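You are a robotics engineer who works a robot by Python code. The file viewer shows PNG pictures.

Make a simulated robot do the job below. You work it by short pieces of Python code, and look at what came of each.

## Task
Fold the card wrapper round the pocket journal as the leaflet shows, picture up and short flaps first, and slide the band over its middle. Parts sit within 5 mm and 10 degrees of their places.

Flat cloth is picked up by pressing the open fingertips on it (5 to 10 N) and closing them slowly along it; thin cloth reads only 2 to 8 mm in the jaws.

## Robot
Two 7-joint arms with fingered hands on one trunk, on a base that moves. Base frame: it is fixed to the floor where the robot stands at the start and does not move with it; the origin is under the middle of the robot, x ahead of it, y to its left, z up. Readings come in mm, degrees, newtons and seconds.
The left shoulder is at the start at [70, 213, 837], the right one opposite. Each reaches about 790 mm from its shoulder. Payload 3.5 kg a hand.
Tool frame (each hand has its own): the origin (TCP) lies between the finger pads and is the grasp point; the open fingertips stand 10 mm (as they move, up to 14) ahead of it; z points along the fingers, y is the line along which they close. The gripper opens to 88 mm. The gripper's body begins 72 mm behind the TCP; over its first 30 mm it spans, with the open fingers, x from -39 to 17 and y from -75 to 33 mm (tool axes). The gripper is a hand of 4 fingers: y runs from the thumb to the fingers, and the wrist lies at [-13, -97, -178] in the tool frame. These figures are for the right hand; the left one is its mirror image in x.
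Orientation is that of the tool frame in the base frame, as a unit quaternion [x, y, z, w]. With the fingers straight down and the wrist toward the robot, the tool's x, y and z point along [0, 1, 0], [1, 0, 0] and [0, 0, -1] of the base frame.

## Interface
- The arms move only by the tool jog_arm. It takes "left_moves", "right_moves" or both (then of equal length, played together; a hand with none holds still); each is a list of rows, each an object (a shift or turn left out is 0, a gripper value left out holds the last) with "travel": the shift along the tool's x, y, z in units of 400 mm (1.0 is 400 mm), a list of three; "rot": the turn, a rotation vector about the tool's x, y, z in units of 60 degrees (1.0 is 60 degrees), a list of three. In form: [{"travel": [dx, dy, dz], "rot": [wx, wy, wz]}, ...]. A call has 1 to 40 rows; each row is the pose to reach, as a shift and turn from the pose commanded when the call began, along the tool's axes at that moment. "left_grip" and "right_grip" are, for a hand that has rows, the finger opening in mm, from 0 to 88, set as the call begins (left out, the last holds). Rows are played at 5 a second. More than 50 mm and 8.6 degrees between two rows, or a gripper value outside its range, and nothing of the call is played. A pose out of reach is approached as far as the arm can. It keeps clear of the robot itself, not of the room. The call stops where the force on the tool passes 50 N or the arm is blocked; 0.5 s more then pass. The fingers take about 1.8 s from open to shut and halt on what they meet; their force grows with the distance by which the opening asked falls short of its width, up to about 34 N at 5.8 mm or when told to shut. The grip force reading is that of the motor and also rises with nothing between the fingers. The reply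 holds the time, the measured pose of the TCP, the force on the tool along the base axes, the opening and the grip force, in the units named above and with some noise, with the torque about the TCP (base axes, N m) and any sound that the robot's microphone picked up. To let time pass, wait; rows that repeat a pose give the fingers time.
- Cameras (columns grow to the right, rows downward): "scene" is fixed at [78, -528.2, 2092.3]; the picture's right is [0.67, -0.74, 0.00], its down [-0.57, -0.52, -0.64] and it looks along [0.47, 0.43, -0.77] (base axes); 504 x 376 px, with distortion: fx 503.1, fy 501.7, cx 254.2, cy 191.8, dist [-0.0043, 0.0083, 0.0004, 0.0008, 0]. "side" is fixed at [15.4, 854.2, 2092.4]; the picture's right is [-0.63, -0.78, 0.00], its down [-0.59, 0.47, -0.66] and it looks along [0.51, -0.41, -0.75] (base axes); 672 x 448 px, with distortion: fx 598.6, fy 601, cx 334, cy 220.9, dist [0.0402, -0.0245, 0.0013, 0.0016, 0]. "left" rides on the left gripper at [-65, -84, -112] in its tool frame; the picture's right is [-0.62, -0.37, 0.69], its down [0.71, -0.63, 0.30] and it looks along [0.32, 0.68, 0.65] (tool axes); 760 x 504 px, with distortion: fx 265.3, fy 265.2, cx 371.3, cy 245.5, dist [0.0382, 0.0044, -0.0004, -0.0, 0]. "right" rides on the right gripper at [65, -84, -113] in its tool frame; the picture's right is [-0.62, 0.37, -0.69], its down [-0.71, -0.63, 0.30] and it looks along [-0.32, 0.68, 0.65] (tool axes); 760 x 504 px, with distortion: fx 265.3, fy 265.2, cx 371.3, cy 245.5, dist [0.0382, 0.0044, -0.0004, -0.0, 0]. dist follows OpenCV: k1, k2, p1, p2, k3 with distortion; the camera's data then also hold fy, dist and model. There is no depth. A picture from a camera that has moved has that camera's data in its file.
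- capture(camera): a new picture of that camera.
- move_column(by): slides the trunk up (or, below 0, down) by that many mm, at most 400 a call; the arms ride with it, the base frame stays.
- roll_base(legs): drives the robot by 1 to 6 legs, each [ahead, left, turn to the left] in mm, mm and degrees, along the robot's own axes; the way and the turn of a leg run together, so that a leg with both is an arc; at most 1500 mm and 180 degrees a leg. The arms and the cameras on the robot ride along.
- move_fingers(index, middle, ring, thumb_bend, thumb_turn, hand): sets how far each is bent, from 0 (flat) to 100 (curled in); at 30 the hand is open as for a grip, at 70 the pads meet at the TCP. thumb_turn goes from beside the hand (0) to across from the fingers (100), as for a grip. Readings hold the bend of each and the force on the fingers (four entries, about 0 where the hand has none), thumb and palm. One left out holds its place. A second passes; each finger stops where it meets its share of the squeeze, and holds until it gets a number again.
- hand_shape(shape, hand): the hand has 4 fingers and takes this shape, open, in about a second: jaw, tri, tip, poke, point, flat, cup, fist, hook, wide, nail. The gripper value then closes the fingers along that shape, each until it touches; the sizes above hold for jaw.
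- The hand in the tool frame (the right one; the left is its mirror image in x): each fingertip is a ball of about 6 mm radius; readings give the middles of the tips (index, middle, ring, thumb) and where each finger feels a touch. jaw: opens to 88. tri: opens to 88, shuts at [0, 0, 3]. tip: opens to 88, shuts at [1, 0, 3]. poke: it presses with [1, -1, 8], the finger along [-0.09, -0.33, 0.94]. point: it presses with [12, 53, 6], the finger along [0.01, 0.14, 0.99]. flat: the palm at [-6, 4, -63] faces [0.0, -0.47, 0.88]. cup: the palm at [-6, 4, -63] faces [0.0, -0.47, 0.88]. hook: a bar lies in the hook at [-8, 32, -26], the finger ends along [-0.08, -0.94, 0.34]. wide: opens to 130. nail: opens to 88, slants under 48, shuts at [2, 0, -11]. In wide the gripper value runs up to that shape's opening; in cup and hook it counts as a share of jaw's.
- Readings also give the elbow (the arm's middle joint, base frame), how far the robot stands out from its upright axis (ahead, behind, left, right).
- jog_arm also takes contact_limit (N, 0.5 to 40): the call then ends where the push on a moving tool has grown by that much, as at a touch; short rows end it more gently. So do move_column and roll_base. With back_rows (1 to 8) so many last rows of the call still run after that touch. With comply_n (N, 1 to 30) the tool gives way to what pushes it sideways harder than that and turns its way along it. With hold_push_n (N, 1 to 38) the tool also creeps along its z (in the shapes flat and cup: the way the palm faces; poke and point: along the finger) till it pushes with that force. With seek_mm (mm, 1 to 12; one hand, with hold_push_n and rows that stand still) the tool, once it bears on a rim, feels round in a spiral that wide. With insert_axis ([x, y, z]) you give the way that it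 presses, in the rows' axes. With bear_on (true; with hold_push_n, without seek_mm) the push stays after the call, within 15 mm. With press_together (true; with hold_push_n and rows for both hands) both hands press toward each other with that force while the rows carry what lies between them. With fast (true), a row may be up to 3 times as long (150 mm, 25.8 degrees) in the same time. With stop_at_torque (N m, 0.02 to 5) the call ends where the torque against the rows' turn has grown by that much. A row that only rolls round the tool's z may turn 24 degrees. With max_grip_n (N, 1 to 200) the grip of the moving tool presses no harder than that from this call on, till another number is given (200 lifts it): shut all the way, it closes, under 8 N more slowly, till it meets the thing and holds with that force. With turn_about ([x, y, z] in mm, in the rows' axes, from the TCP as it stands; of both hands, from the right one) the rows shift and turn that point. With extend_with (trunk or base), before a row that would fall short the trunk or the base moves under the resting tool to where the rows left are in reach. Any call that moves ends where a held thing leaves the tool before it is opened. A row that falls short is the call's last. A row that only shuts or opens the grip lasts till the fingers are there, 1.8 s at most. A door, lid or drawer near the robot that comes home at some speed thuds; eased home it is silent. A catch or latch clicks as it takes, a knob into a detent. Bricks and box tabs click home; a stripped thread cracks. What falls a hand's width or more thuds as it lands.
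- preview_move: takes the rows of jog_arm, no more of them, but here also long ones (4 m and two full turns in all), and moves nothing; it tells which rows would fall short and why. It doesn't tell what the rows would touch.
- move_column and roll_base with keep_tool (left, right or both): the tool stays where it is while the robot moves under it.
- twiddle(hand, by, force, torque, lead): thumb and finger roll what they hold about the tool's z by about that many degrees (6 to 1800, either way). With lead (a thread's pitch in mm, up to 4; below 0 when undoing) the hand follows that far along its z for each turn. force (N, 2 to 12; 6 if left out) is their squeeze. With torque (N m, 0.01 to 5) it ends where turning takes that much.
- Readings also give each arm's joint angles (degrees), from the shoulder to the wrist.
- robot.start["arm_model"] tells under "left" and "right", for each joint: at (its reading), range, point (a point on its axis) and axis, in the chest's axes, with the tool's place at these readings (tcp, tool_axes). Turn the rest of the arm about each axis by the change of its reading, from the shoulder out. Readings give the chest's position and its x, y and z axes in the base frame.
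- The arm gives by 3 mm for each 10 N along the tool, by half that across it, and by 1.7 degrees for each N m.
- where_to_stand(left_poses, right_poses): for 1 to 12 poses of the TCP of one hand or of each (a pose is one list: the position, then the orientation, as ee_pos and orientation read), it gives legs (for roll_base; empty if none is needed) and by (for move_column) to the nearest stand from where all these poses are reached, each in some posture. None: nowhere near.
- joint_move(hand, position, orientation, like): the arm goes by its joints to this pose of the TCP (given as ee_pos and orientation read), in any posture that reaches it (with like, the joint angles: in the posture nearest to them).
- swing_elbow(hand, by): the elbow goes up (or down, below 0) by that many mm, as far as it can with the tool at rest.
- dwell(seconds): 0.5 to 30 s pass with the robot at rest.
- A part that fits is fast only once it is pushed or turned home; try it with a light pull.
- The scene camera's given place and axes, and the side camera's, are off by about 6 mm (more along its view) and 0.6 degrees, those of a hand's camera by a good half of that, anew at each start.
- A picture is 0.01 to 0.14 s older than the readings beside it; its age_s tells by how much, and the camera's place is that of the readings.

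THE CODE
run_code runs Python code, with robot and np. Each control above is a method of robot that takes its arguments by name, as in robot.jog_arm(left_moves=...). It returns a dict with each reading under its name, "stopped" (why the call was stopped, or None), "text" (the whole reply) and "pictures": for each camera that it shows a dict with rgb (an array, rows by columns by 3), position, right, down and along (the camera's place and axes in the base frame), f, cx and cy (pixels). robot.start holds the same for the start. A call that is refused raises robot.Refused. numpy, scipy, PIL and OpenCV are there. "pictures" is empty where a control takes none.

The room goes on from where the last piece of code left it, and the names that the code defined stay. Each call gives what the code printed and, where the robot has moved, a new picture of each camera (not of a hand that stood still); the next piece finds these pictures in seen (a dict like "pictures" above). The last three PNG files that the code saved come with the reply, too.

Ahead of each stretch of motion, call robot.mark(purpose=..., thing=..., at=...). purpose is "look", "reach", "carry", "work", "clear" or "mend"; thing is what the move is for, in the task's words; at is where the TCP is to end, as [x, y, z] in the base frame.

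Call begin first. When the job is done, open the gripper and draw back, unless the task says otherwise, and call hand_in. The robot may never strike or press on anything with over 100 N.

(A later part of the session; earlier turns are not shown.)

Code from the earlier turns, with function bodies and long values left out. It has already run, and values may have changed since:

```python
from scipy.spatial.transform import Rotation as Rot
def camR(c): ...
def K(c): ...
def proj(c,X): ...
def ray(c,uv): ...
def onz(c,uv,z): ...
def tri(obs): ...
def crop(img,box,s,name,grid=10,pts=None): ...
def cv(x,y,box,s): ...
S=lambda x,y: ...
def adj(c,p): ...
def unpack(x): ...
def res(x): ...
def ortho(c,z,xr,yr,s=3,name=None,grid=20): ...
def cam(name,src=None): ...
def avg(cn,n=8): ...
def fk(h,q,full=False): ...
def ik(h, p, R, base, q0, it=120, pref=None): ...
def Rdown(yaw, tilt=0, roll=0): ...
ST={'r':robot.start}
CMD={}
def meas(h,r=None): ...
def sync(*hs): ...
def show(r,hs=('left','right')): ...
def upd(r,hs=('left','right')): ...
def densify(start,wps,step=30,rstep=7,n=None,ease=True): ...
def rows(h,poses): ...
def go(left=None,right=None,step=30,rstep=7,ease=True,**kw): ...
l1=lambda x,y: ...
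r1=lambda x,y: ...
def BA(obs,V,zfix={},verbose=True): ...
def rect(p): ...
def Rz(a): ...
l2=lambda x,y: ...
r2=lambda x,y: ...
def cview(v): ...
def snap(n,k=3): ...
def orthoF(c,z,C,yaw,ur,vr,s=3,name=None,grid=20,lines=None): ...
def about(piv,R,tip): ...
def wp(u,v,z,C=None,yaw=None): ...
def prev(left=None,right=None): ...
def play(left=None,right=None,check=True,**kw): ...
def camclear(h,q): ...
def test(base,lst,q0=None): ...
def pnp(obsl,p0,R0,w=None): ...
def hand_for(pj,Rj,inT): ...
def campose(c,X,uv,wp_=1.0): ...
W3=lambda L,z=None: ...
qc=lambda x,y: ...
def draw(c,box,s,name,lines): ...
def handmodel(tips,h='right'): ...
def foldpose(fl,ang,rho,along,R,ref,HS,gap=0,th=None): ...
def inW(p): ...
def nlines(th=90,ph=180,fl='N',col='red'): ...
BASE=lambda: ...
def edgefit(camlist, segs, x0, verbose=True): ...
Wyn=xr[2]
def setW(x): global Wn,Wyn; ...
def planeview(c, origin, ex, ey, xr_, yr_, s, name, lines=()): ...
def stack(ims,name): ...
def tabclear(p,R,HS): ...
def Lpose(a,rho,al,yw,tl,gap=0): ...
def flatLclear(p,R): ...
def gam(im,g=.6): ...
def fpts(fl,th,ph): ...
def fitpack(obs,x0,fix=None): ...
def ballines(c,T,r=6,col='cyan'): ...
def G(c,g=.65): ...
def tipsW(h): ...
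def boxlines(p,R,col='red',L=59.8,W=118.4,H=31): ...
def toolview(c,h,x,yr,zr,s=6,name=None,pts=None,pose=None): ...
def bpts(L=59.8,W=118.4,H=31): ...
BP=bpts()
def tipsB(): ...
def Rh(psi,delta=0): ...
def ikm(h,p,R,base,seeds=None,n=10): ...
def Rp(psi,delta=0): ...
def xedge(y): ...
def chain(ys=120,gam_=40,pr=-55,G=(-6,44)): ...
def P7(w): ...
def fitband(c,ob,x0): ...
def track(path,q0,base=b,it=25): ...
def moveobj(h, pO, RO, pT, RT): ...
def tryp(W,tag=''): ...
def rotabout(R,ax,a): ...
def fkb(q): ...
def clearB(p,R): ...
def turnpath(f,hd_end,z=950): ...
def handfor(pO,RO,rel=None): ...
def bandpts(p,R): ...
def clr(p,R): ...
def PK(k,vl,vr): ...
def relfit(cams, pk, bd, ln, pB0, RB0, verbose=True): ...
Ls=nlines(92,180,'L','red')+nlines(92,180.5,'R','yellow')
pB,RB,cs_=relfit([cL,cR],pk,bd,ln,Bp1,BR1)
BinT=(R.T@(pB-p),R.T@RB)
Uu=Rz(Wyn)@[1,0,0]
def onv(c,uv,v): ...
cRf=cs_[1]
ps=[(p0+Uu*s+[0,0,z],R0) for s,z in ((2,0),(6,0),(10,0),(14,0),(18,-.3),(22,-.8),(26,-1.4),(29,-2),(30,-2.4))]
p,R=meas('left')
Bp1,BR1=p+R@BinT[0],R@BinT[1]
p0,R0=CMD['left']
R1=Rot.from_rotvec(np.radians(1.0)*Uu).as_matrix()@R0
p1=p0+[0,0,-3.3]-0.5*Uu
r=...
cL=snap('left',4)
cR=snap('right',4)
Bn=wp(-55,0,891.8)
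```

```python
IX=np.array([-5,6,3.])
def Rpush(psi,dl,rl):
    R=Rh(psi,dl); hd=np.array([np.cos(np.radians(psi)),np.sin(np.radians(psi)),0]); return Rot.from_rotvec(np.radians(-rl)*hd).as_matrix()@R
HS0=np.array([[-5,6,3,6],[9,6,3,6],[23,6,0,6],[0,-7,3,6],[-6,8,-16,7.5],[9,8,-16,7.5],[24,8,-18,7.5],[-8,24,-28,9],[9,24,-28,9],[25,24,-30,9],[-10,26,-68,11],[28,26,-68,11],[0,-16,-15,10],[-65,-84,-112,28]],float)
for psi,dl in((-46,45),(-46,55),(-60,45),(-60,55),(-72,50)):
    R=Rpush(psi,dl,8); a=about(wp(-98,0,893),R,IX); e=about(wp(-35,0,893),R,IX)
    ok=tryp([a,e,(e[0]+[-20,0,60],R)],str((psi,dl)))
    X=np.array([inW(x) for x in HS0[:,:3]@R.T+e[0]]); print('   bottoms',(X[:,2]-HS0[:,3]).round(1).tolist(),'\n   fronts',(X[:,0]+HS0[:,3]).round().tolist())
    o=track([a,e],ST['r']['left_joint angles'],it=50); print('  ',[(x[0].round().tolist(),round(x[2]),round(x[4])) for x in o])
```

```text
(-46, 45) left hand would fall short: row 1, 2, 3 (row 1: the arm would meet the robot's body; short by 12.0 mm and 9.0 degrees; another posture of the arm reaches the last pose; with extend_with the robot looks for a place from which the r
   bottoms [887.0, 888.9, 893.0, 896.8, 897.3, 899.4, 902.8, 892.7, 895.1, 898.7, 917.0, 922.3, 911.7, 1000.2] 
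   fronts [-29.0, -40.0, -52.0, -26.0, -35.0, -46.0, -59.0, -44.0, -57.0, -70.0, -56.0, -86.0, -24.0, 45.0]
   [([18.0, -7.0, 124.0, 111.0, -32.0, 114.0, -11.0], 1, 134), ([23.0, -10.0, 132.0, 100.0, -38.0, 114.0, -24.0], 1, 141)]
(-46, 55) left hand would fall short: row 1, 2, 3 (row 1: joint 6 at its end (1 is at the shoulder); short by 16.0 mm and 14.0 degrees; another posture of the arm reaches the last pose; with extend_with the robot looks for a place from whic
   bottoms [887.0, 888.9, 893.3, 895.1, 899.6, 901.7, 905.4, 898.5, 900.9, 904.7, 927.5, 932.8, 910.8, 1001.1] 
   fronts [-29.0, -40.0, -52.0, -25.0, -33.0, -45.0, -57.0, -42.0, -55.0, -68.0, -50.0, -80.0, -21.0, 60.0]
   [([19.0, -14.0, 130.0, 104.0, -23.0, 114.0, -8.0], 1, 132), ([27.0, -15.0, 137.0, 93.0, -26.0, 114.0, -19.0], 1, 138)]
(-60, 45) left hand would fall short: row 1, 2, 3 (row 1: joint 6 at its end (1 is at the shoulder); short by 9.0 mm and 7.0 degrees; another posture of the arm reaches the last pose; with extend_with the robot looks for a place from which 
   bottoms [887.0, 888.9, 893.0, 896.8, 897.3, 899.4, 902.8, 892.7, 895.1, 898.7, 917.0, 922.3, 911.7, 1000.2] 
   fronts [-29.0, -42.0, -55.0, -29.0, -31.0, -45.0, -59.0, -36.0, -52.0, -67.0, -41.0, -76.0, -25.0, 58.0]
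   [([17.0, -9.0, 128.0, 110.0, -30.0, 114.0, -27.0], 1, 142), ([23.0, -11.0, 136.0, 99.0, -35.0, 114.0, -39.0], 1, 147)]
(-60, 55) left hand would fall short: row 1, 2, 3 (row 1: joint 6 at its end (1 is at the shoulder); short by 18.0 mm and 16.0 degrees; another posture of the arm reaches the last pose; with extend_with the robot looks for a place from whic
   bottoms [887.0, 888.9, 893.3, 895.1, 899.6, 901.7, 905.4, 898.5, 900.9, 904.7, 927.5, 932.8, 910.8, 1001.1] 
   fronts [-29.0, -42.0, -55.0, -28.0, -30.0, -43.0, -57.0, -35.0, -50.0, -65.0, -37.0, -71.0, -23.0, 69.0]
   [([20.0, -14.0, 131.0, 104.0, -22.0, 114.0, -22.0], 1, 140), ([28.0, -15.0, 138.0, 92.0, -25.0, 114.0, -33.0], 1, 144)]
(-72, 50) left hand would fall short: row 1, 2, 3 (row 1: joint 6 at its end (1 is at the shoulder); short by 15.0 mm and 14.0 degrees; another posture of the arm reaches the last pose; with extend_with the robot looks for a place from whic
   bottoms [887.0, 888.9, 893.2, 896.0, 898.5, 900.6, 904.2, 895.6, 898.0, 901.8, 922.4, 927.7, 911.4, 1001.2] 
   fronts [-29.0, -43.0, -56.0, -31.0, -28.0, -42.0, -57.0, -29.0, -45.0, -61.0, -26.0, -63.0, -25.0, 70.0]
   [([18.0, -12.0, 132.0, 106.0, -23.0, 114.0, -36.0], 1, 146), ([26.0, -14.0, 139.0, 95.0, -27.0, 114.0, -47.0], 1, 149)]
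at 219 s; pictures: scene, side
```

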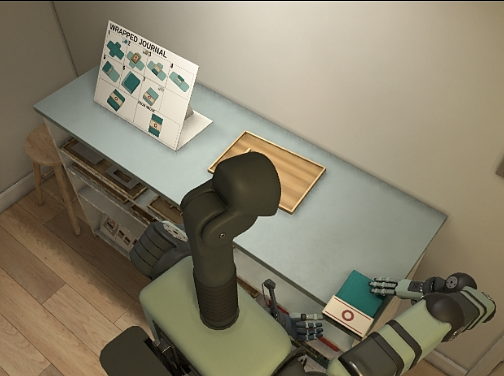

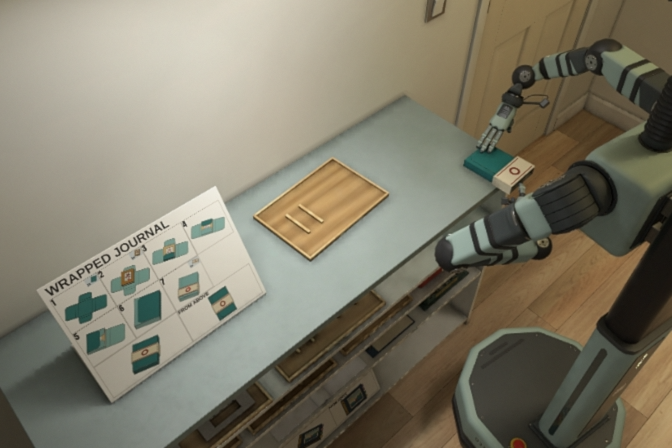

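```python
for psi in (-46,-60):
  for a in (60,75,90,110,140):
    R=rotabout(Rh(psi),[0,.707,.707],a)
    Z=HS0[:,:3]@R.T; k=(Z[:3,2]).argmin(); tip=HS0[k,:3]
    s=about(wp(-98,0,893),R,tip); e=about(wp(-35,0,893),R,tip)
    mid=(s[0]-10*Uu,rotabout(Rh(psi),[0,.707,.707],a/2))
    ok=tryp([mid,s,e,(e[0]+[-20,0,60],R)],str((psi,a,k)))
    X=np.array([inW(x) for x in HS0[:,:3]@R.T+e[0]]); print('   bottoms',(X[:,2]-HS0[:,3]).round().tolist(),'\n   fronts',(X[:,0]+HS0[:,3]).round().tolist(),' tool y in W',(Rz(-Wyn)@R[:,1]).round(2))
    o=track([mid,s,e],ST['r']['left_joint angles'],it=40); print('  ',[(x[0].round().tolist(),round(x[2]),round(x[4])) for x in o[1:]])
```

```text
(-46, 60, np.int64(2)) every row is in reach
   bottoms [903.0, 895.0, 887.0, 910.0, 906.0, 897.0, 888.0, 896.0, 886.0, 877.0, 904.0, 881.0, 917.0, 1014.0] 
   fronts [-7.0, -18.0, -29.0, -20.0, -4.0, -15.0, -27.0, 10.0, -3.0, -16.0, 15.0, -14.0, -21.0, 6.0]  tool y in W [ 0.6  0.2 -0.8]
   [([68.0, 29.0, 73.0, 125.0, 15.0, 53.0, 36.0], 19, 135), ([75.0, 29.0, 71.0, 116.0, 16.0, 41.0, 39.0], 28, 140)]
(-46, 75, np.int64(2)) every row is in reach
   bottoms [905.0, 895.0, 887.0, 910.0, 910.0, 900.0, 890.0, 904.0, 893.0, 882.0, 917.0, 891.0, 918.0, 1023.0] 
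   fronts [-12.0, -21.0, -29.0, -25.0, -5.0, -15.0, -24.0, 11.0, 1.0, -9.0, 22.0, -2.0, -25.0, -4.0]  tool y in W [ 0.8  0.1 -0.6]
   [([72.0, 26.0, 73.0, 124.0, 23.0, 51.0, 31.0], 20, 139), ([79.0, 27.0, 71.0, 115.0, 21.0, 38.0, 30.0], 29, 145)]
(-46, 90, np.int64(2)) every row is in reach
   bottoms [905.0, 895.0, 887.0, 908.0, 913.0, 902.0, 893.0, 911.0, 899.0, 889.0, 929.0, 902.0, 918.0, 1028.0] 
   fronts [-17.0, -24.0, -29.0, -31.0, -9.0, -16.0, -22.0, 10.0, 3.0, -4.0, 24.0, 8.0, -30.0, -19.0]  tool y in W [ 0.9  0.  -0.5]
   [([77.0, 23.0, 73.0, 123.0, 30.0, 48.0, 25.0], 21, 143), ([82.0, 25.0, 70.0, 114.0, 25.0, 35.0, 21.0], 30, 150)]
(-46, 110, np.int64(2)) every row is in reach
   bottoms [904.0, 894.0, 887.0, 905.0, 915.0, 905.0, 896.0, 917.0, 906.0, 897.0, 943.0, 918.0, 916.0, 1028.0] 
   fronts [-26.0, -28.0, -29.0, -39.0, -16.0, -19.0, -20.0, 4.0, 2.0, 0.0, 21.0, 16.0, -38.0, -43.0]  tool y in W [ 0.9 -0.1 -0.3]
   [([83.0, 18.0, 71.0, 122.0, 37.0, 45.0, 17.0], 22, 149), ([86.0, 21.0, 69.0, 112.0, 30.0, 33.0, 9.0], 32, 155)]
(-46, 140, np.int64(2)) every row is in reach
   bottoms [897.0, 891.0, 887.0, 896.0, 913.0, 906.0, 901.0, 921.0, 913.0, 907.0, 955.0, 937.0, 909.0, 1014.0] 
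   fronts [-39.0, -34.0, -29.0, -49.0, -30.0, -26.0, -20.0, -12.0, -6.0, -1.0, 3.0, 15.0, -48.0, -85.0]  tool y in W [ 0.9 -0.4 -0.1]
   [([90.0, 9.0, 69.0, 120.0, 46.0, 42.0, 4.0], 24, 156), ([92.0, 14.0, 67.0, 111.0, 37.0, 32.0, -9.0], 33, 161)]
(-60, 60, np.int64(2)) every row is in reach
   bottoms [903.0, 895.0, 887.0, 910.0, 906.0, 897.0, 888.0, 896.0, 886.0, 877.0, 904.0, 881.0, 917.0, 1014.0] 
   fronts [-10.0, -20.0, -29.0, -22.0, -2.0, -12.0, -22.0, 15.0, 3.0, -8.0, 30.0, 3.0, -20.0, 24.0]  tool y in W [ 0.7  0.  -0.8]
   [([79.0, 28.0, 63.0, 121.0, 10.0, 34.0, 32.0], 23, 146), ([83.0, 28.0, 63.0, 110.0, 11.0, 22.0, 34.0], 34, 150)]
(-60, 75, np.int64(2)) every row is in reach
   bottoms [905.0, 895.0, 887.0, 910.0, 910.0, 900.0, 890.0, 904.0, 893.0, 882.0, 917.0, 891.0, 918.0, 1023.0] 
   fronts [-16.0, -23.0, -29.0, -28.0, -5.0, -13.0, -20.0, 14.0, 5.0, -2.0, 33.0, 14.0, -25.0, 10.0]  tool y in W [ 0.8 -0.1 -0.6]
   [([83.0, 26.0, 62.0, 120.0, 14.0, 32.0, 24.0], 24, 150), ([86.0, 26.0, 62.0, 109.0, 14.0, 19.0, 23.0], 35, 153)]
(-60, 90, np.int64(2)) every row is in reach
   bottoms [905.0, 895.0, 887.0, 908.0, 913.0, 902.0, 893.0, 911.0, 899.0, 889.0, 929.0, 902.0, 918.0, 1028.0] 
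   fronts [-22.0, -26.0, -29.0, -35.0, -10.0, -15.0, -18.0, 11.0, 6.0, 2.0, 32.0, 21.0, -30.0, -9.0]  tool y in W [ 0.8 -0.2 -0.5]
   [([87.0, 23.0, 62.0, 119.0, 17.0, 30.0, 15.0], 25, 154), ([89.0, 24.0, 62.0, 109.0, 16.0, 18.0, 12.0], 35, 156)]
(-60, 110, np.int64(2)) every row is in reach
   bottoms [904.0, 894.0, 887.0, 905.0, 915.0, 905.0, 896.0, 917.0, 906.0, 897.0, 943.0, 918.0, 916.0, 1028.0] 
   fronts [-32.0, -31.0, -29.0, -43.0, -19.0, -19.0, -17.0, 2.0, 2.0, 4.0, 24.0, 26.0, -38.0, -37.0]  tool y in W [ 0.9 -0.3 -0.3]
   [([91.0, 19.0, 61.0, 119.0, 22.0, 29.0, 3.0], 25, 158), ([92.0, 21.0, 61.0, 108.0, 20.0, 17.0, -2.0], 36, 159)]
(-60, 140, np.int64(2)) every row is in reach
   bottoms [897.0, 891.0, 887.0, 896.0, 913.0, 906.0, 901.0, 921.0, 913.0, 907.0, 955.0, 937.0, 909.0, 1014.0] 
   fronts [-44.0, -37.0, -29.0, -52.0, -35.0, -27.0, -19.0, -18.0, -9.0, 0.0, -0.0, 19.0, -48.0, -81.0]  tool y in W [ 0.8 -0.6 -0.1]
   [([96.0, 12.0, 61.0, 118.0, 29.0, 30.0, -15.0], 26, 163), ([95.0, 16.0, 62.0, 108.0, 27.0, 19.0, -24.0], 36, 163)]
at 219 s; pictures: scene, side
```

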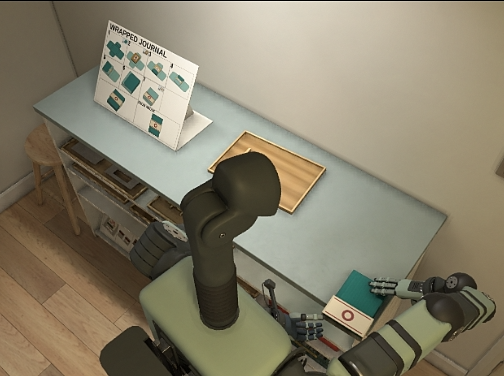

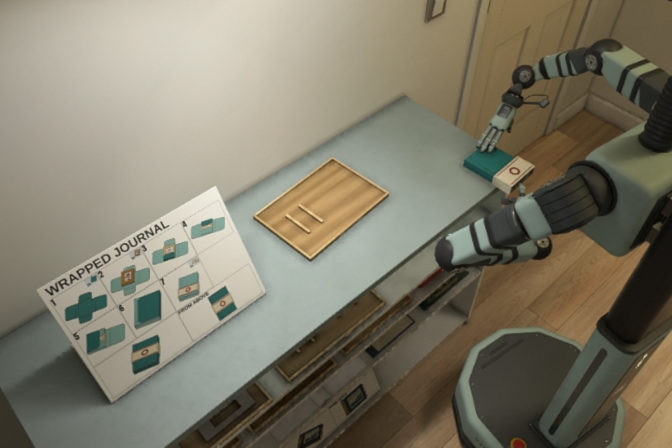

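```python
HS1=np.array([[-5,31.3,3,6],[9,31.5,3,6],[23,32.3,0,6],[0,-32.5,3,6],[-6,32,-16,7.5],[9,32,-16,7.5],[24,33,-18,7.5],[-8,41,-31,9],[9,41,-31,9],[25,41,-33,9],[-10,26,-68,11],[28,26,-68,11],[0,-34,-18,10],[-65,-84,-112,28],[0,-15,-62,22]],float)
RG=HS1[2,:3]; Rpu=rotabout(Rh(-46),[0,.707,.707],128)
S=about(wp(-97,0,893.3),Rpu,RG); Eend=about(wp(-35,0,893.3),Rpu,RG)
def clr2(p,R):
    q=np.array([inW(x) for x in HS1[:,:3]@R.T+p]); return (np.linalg.norm(np.maximum(np.abs(q-[-55,0,876.5])-[30,59.2,15.5],0),axis=1)-HS1[:,3]).min()
p0,R0=CMD['left']; Dr=Rot.from_matrix(R0.T@Rpu).as_rotvec(); print(np.degrees(np.linalg.norm(Dr)),inW(S[0]).round())
W=[(p0+(S[0]-p0)*s+Uu*du+[0,0,dz],R0@Rot.from_rotvec(Dr*t).as_matrix()) for t,s,du,dz in((.25,.4,-10,3),(.5,.75,-13,8),(.75,.95,-9,6))]+[S]
D=densify(CMD['left'],W,step=30,rstep=7.8); print(len(D),[round(clr2(*w)) for w in D])
X=np.array([inW(x) for x in HS1[:,:3]@Rpu.T+Eend[0]]); print('bottoms',(X[:,2]-HS1[:,3]).round().tolist(),'\nfronts',(X[:,0]+HS1[:,3]).round().tolist(),'\nv',X[:,1].round().tolist())
ok=tryp(D+[Eend])
if ok and min(clr2(*w) for w in D)>4:
    robot.mark(purpose='reach',thing='band',at=S[0].round().tolist())
    r=play(left=D); show(r,['right']); print(tipsW('left'))
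    cL=snap('left',4); cR=snap('right',4); T=tipsB()
    draw(G(cL,.7),(200,60,640,460),2.5,'a.png',boxlines(Bn,Rz(Wyn),'blue')+Ls+ballines(cL,T))
    draw(G(cR,.7),(170,0,480,300),3.4,'b.png',boxlines(Bn,Rz(Wyn),'blue')+Ls+ballines(cR,T))
```

```text
127.142741619086 [-130.   -9.  912.]
20 [16, 16, 15, 16, 17, 18, 16, 14, 11, 9, 8, 10, 10, 10, 8, 7, 9, 9, 7, 6]
bottoms [901.0, 893.0, 887.0, 910.0, 915.0, 907.0, 900.0, 925.0, 915.0, 908.0, 957.0, 936.0, 923.0, 1027.0, 943.0] 
fronts [-35.0, -33.0, -29.0, -94.0, -27.0, -25.0, -21.0, -12.0, -10.0, -7.0, -13.0, -8.0, -85.0, -93.0, -41.0] 
v [-24.0, -13.0, 0.0, -1.0, -16.0, -3.0, 10.0, -13.0, 1.0, 15.0, 9.0, 40.0, 9.0, 17.0, 26.0]
 every row is in reach
t 223.6 stopped None base [275.7, -219.3, -4.7] chest [279.2, -222.1, 1211.4]
  left [590.1, -349.3, 912.8] F [-0.5, 0.6, 0.0] M [-0.03, -0.02, -0.03] w 49.1 g 0.0 ff [0.1, 0.1, 0.0, 0.1, 0.0, 0.0] q [ 80.  13.  79. 126.  57.  49.  16.]
  > right_touch: [[9.0, 80.9, -17.0], [-9.4, 92.7, -15.7], -, -]
t 223.6 stopped None base [275.7, -219.3, -4.7] chest [279.2, -222.1, 1211.4]
  right [790.7, -412.4, 866.4] F [0.5, 1.8, 8.5] M [0.75, 0.17, -0.04] w 132.1 g 4.6 ff [2.8, 6.1, 0.1, 0.0, 0.0, 0.0] q [ 96.   9.  -5.  52. -60. -45. -73.]
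  > right_touch: [[9.0, 80.9, -17.0], [-9.4, 92.7, -15.7], -, -]
[[-103.7, -26.1, 907.2], [-100.9, -13.8, 900.0], [-98.7, 0.0, 894.0], [-159.2, -3.4, 915.8]]
tips [[617.5, -361.9, 907.2], [619.0, -349.4, 900.0], [619.9, -335.4, 894.0], [560.0, -344.9, 915.8]] [[-5.8, 29.9, 3.9], [8.7, 30.3, 2.8], [23.7, 29.5, 0.1], [0.2, -30.4, 3.2]] bend [48.0, 48.0, 48.0, 47.0, 100.0]
at 224 s; pictures: scene, left, side, a.png, b.png
```

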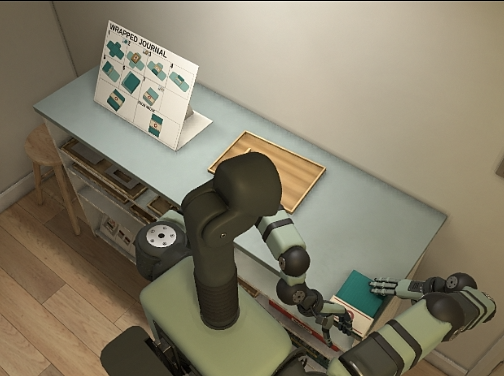

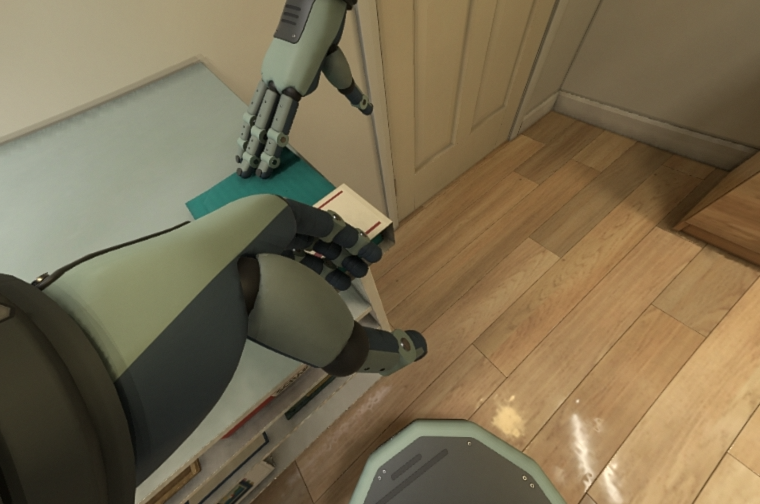

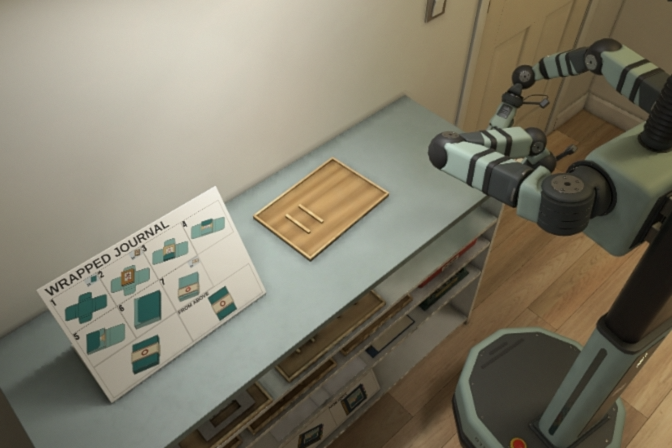

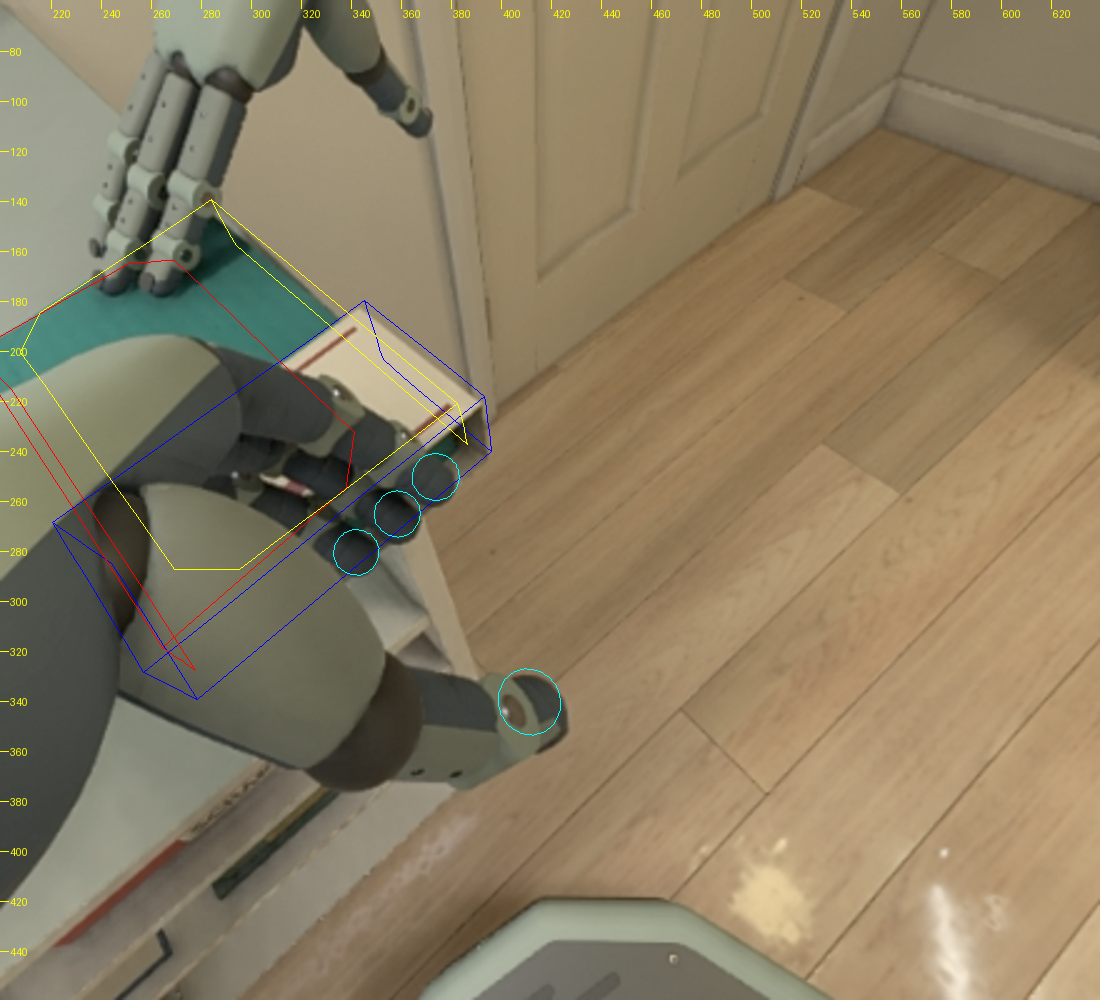

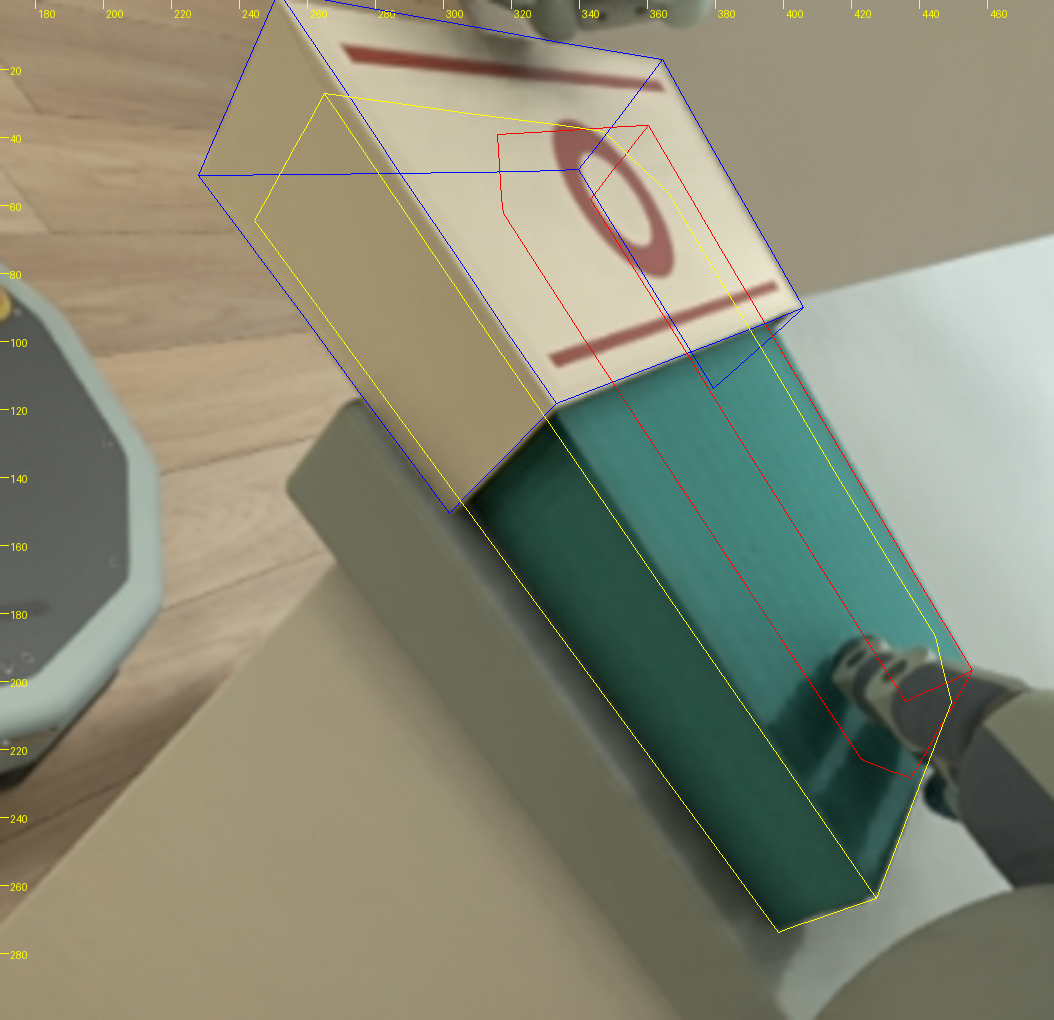

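```python
p0,R0=CMD['left']
robot.mark(purpose='work',thing='band: slide it to the middle',at=Eend[0].round().tolist())
ps=[(p0+Uu*s+[0,0,z],R0) for s,z in ((2,-1.5),(6,-2.2),(10,-2.2),(15,-2.2),(20,-2.2),(25,-2.2),(30,-2.1),(35,-2),(40,-1.9),(45,-1.8),(49,-1.8),(51,-1.8))]
r=play(left=ps,contact_limit=9); show(r,['right']); print(tipsW('left'))
cL=snap('left',4); cR=snap('right',4); cS=snap('scene'); T=tipsB()
Bn=wp(-16,0,891.8)
draw(G(cL,.7),(200,60,640,460),2.5,'a.png',boxlines(Bn,Rz(Wyn),'blue')+Ls+ballines(cL,T))
draw(G(cR,.7),(170,0,480,300),3.4,'b.png',boxlines(Bn,Rz(Wyn),'blue')+Ls+ballines(cR,T))
```

```text
t 226.1 stopped stopped in row 10 (left hand): the force on the tool changed by as much as was asked; the commanded pose now lies on the row's line, as far along as the tool got base [275.8, -219.3, -4.7] chest [279.3, -221.3, 1213.5]
  left [620.7, -345.3, 912.9] F [-5.0, 0.9, 5.5] M [0.12, -0.08, 0.06] w 49.1 g 0.1 ff [0.0, 0.0, 9.1, 0.0, 0.0, 0.0] q [ 80.  18.  80. 122.  51.  44.   5.]
  > left_touch: [-, -, [25.9, 32.9, 4.8], -]
  > right_touch: [[10.6, 79.2, -13.1], [-9.8, 90.7, -13.3], -, -]
t 226.1 stopped stopped in row 10 (left hand): the force on the tool changed by as much as was asked; the commanded pose now lies on the row's line, as far along as the tool got base [275.8, -219.3, -4.7] chest [279.3, -221.3, 1213.5]
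  right [791.6, -412.4, 870.0] F [0.9, 0.9, 4.9] M [0.36, 0.07, -0.12] w 129.4 g 2.6 ff [0.9, 3.5, 0.1, 0.1, 0.0, 0.1] q [ 96.   9.  -4.  52. -61. -45. -72.]
  > left_touch: [-, -, [25.9, 32.9, 4.8], -]
  > right_touch: [[10.6, 79.2, -13.1], [-9.8, 90.7, -13.3], -, -]
[[-72.9, -25.3, 907.3], [-70.1, -12.9, 900.0], [-67.1, -0.6, 893.9], [-128.4, -2.5, 916.0]]
tips [[648.1, -358.0, 907.3], [649.6, -345.4, 900.0], [651.4, -332.9, 893.9], [590.6, -340.9, 916.0]] [[-5.8, 29.9, 3.9], [8.7, 30.3, 2.8], [22.6, 30.7, 0.7], [0.2, -30.4, 3.2]] bend [48.0, 48.0, 48.0, 47.0, 100.0]
at 226 s; pictures: scene, left, side, a.png, b.png
```

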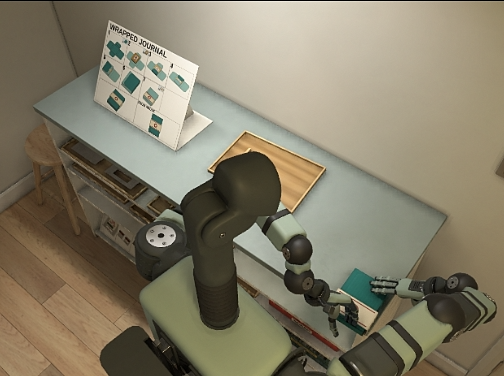

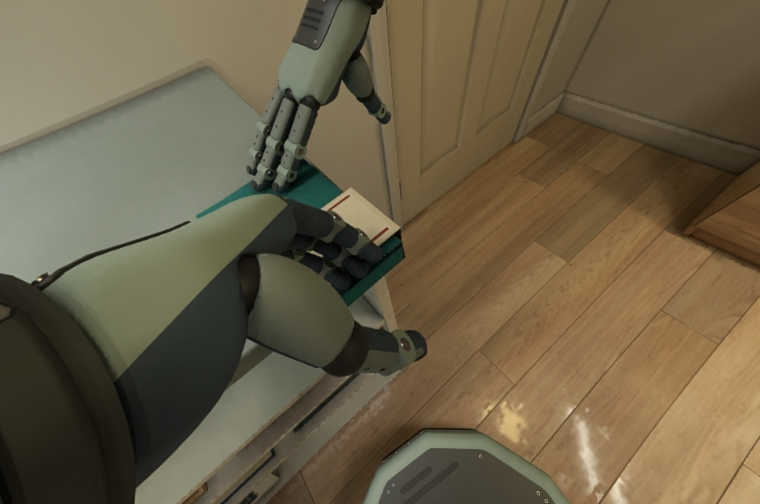

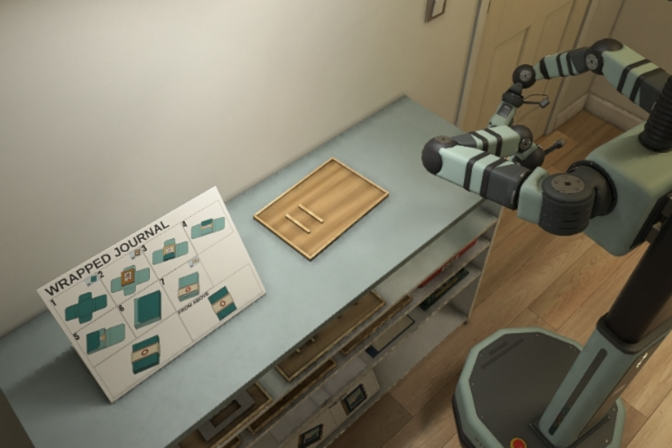

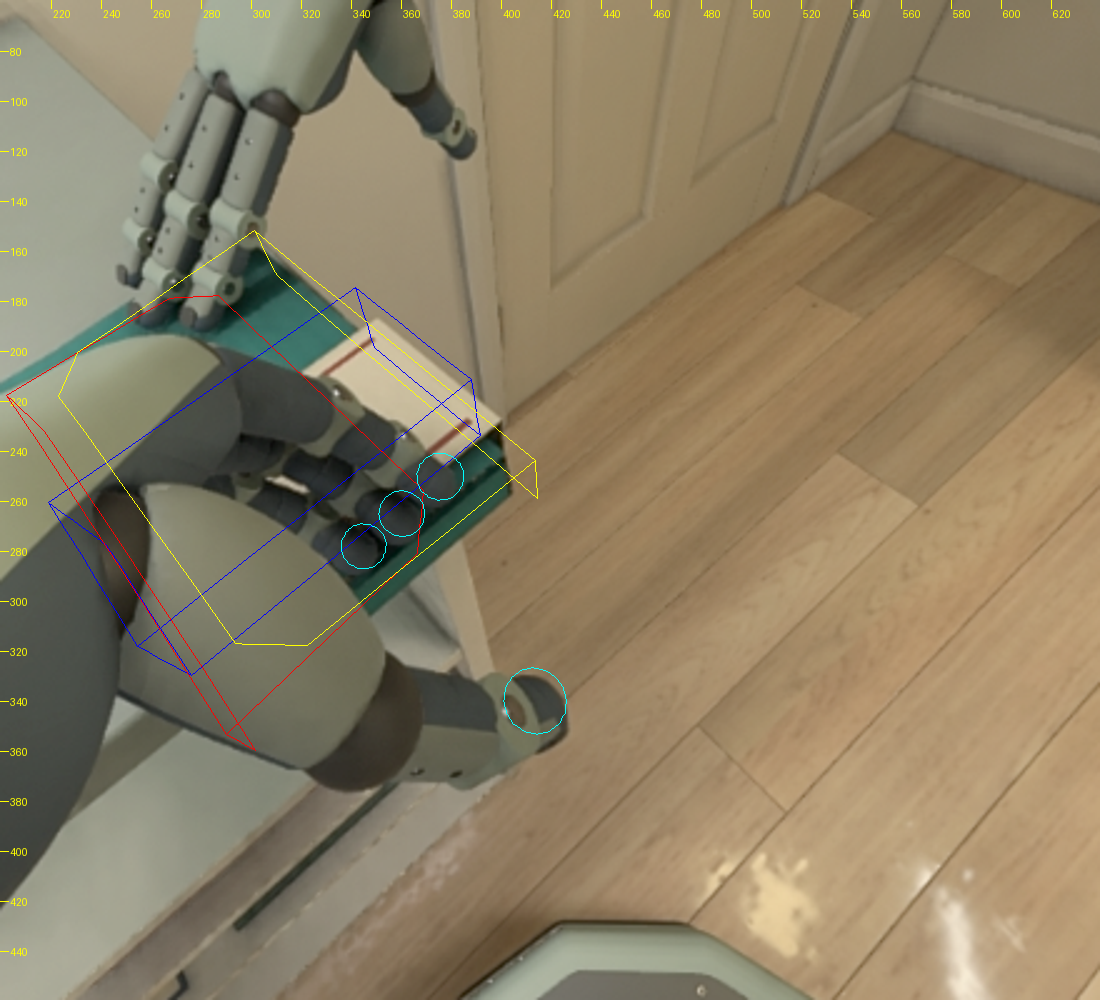

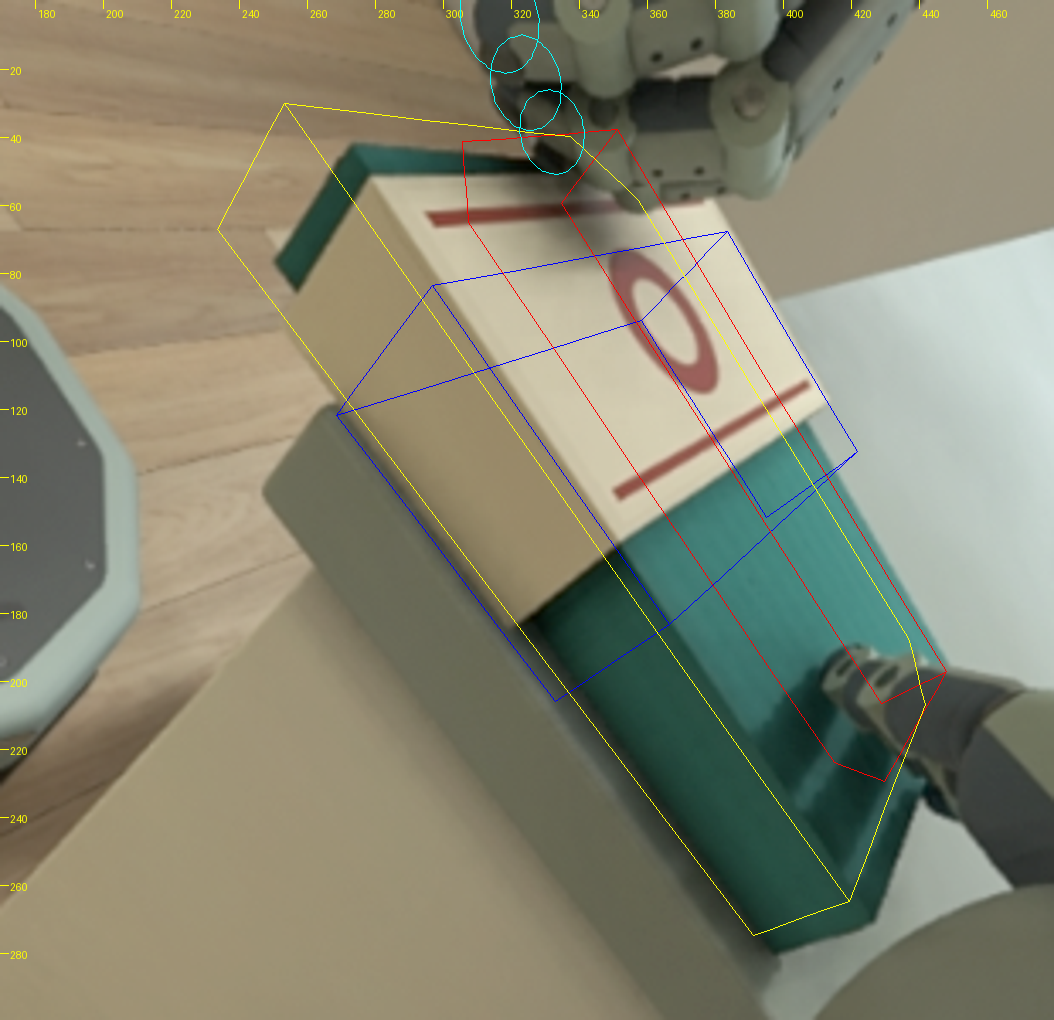

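```python
cL=snap('left',4); cR=snap('right',4); cS=snap('scene',6); cD=snap('side',6)
print(ST['r']['text'])
crop(gam(cR['rgb'],.7),(170,0,480,300),3.2,'/tmp/a.png',20)
crop(gam(cL['rgb'],.7),(0,0,760,504),1.5,'/tmp/b.png',40)
crop(cS['rgb'],(300,240,420,350),8,'/tmp/c.png',10)
print(tipsW('left'),tipsW('right'))
```

```text
clock: 226.1
left_ee_pos: [620.7, -345.3, 912.9]
left_orientation: [0.718, 0.624, -0.286, 0.116]
left_contact_force: [-5.0, 0.9, 5.5]
left_moment: [0.12, -0.08, 0.06]
left_width: 49.1
left_grasp_force: 0.1
left_shape: wide
left_bend: [48.0, 48.0, 48.0, 47.0, 100.0]
left_finger forces: [0.0, 0.0, 9.1, 0.0, 0.0, 0.0]
left_fingertips: [[-5.8, 29.9, 3.9], [8.7, 30.3, 2.8], [22.6, 30.7, 0.7], [0.2, -30.4, 3.2]]
left_touch: [-, -, [25.9, 32.9, 4.8], -]
left_joint angles: [80.2, 17.8, 79.7, 122.0, 50.9, 44.4, 5.3]
left_elbow: [654.9, 23.4, 1158.0]
right_ee_pos: [791.6, -412.4, 870.0]
right_orientation: [-0.099, 0.995, 0.021, 0.003]
right_contact_force: [0.9, 0.9, 4.9]
right_moment: [0.36, 0.07, -0.12]
right_width: 129.4
right_grasp_force: 2.6
right_shape: fingers
right_bend: [0.0, 0.0, 0.0, 9.0, 97.0]
right_finger forces: [0.9, 3.5, 0.1, 0.1, 0.0, 0.1]
right_fingertips: [[8.6, 79.9, -18.6], [-9.5, 90.6, -17.3], [-27.8, 81.7, -20.1], [2.0, -64.1, -5.2]]
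right_touch: [[10.6, 79.2, -13.1], [-9.8, 90.7, -13.3], -, -]
right_joint angles: [95.7, 9.4, -4.2, 51.9, -60.6, -45.0, -72.2]
right_elbow: [613.7, -514.0, 1210.5]
left joints allow a turn about the tool's z of: [210.0, -220.0]
trunk travel left (down, up): [-777.0, 63.0]
robot x, y, heading: [275.8, -219.3, -4.7]
stands out: [623.0, 265.0, 338.0, 352.0]
chest position: [279.3, -221.3, 1213.5]
chest axes: [[0.9965, -0.0836, -0.0019], [0.0836, 0.9965, 0.0001], [0.0019, -0.0003, 1.0]]
stopped in row 10 (left hand): the force on the tool changed by as much as was asked; the commanded pose now lies on the row's line, as far along as the tool got
[[-72.9, -25.3, 907.3], [-70.1, -12.9, 900.0], [-67.1, -0.6, 893.9], [-128.4, -2.5, 916.0]] [[47.9, -16.1, 891.8], [64.9, -3.7, 891.1], [84.0, -10.9, 893.7], [68.5, -158.1, 872.5]]
at 226 s; pictures: a.png, b.png, c.png
```

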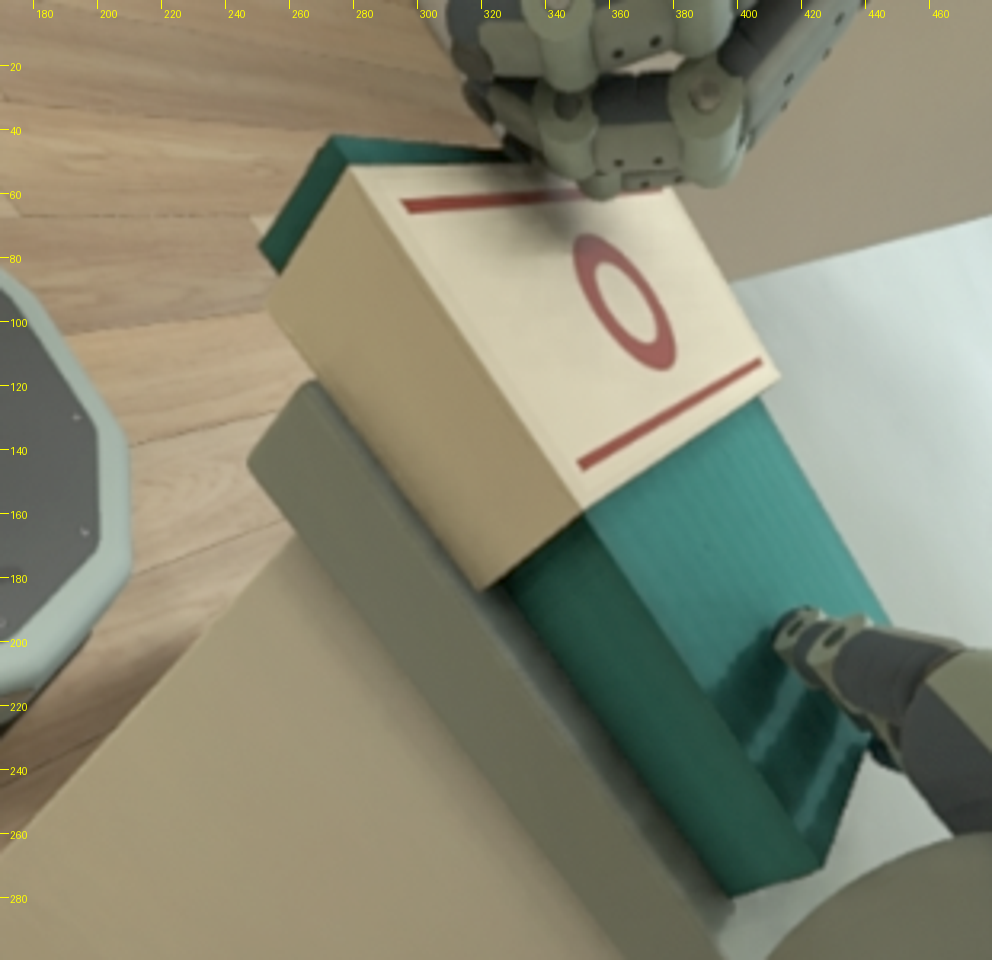

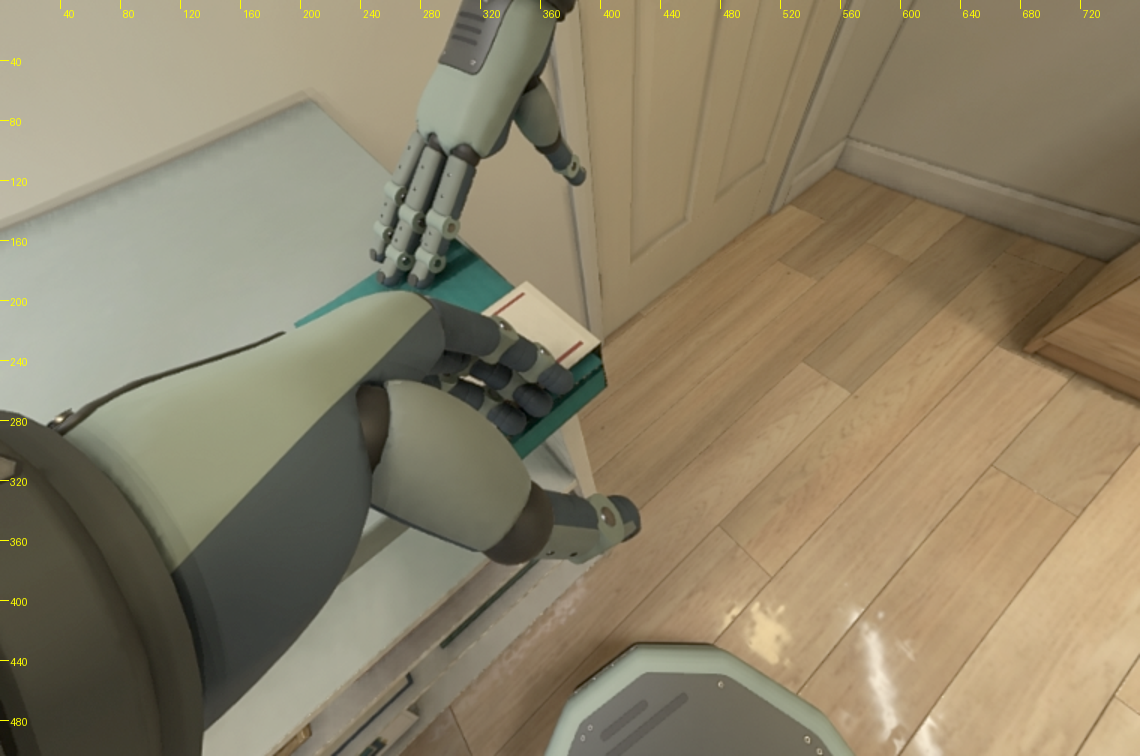

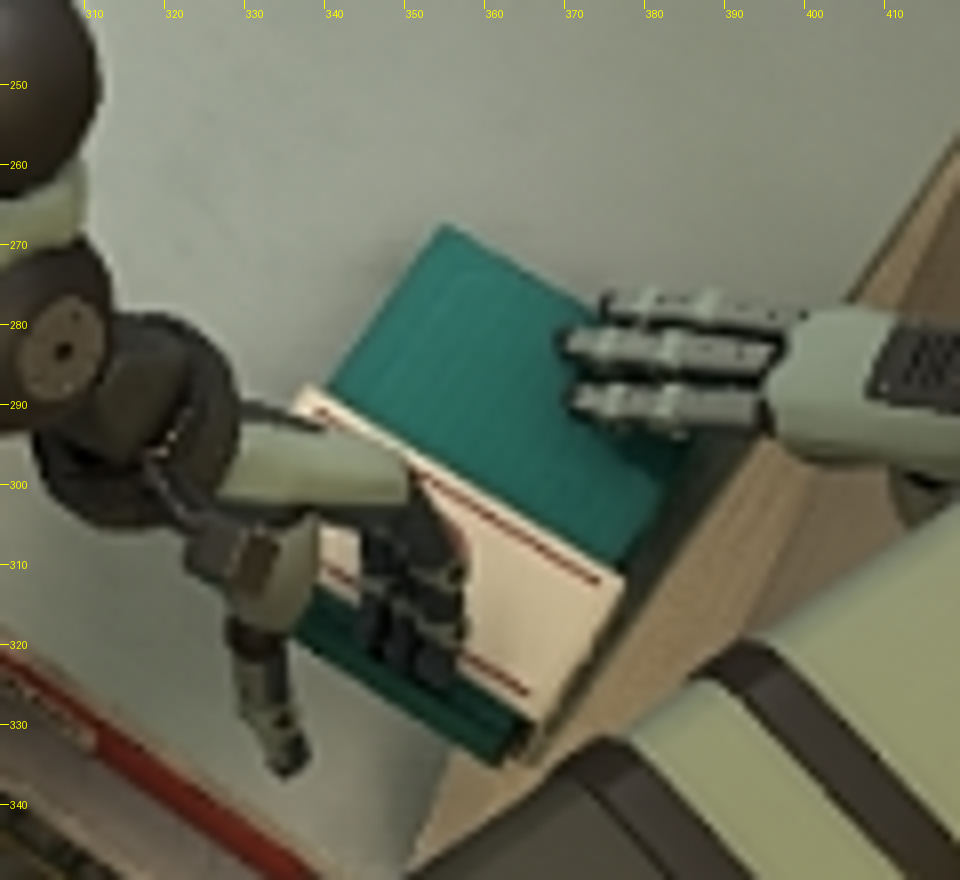

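```python
pL,RL=meas('left')
t=np.array([22.6,30.7,0.7]); c_=np.array([25.9,32.9,4.8])
print('tip',inW(pL+RL@t).round(1),'touch',inW(pL+RL@c_).round(1),'n',(Rz(-Wyn)@RL@(c_-t)).round(2))
print('F in W',(Rz(-Wyn)@np.array(ST['r']['left_contact_force'])).round(1), (Rz(-Wyn)@np.array(ST['r']['right_contact_force'])).round(1))
crop(gam(cR['rgb'],.7),(235,25,345,135),9,'/tmp/a.png',10)
crop(gam(cL['rgb'],.55),(290,170,430,320),7,'/tmp/b.png',10)
crop(gam(cR['rgb'],.7),(300,100,460,300),5,'/tmp/c.png',10)
```

```text
tip [-67.1  -0.6 893.9] touch [-65.9  -0.6 888.4] n [ 1.2  0.  -5.6]
F in W [-4.9  1.4  5.5] [1.  0.8 4.9]
at 226 s; pictures: a.png, b.png, c.png
```

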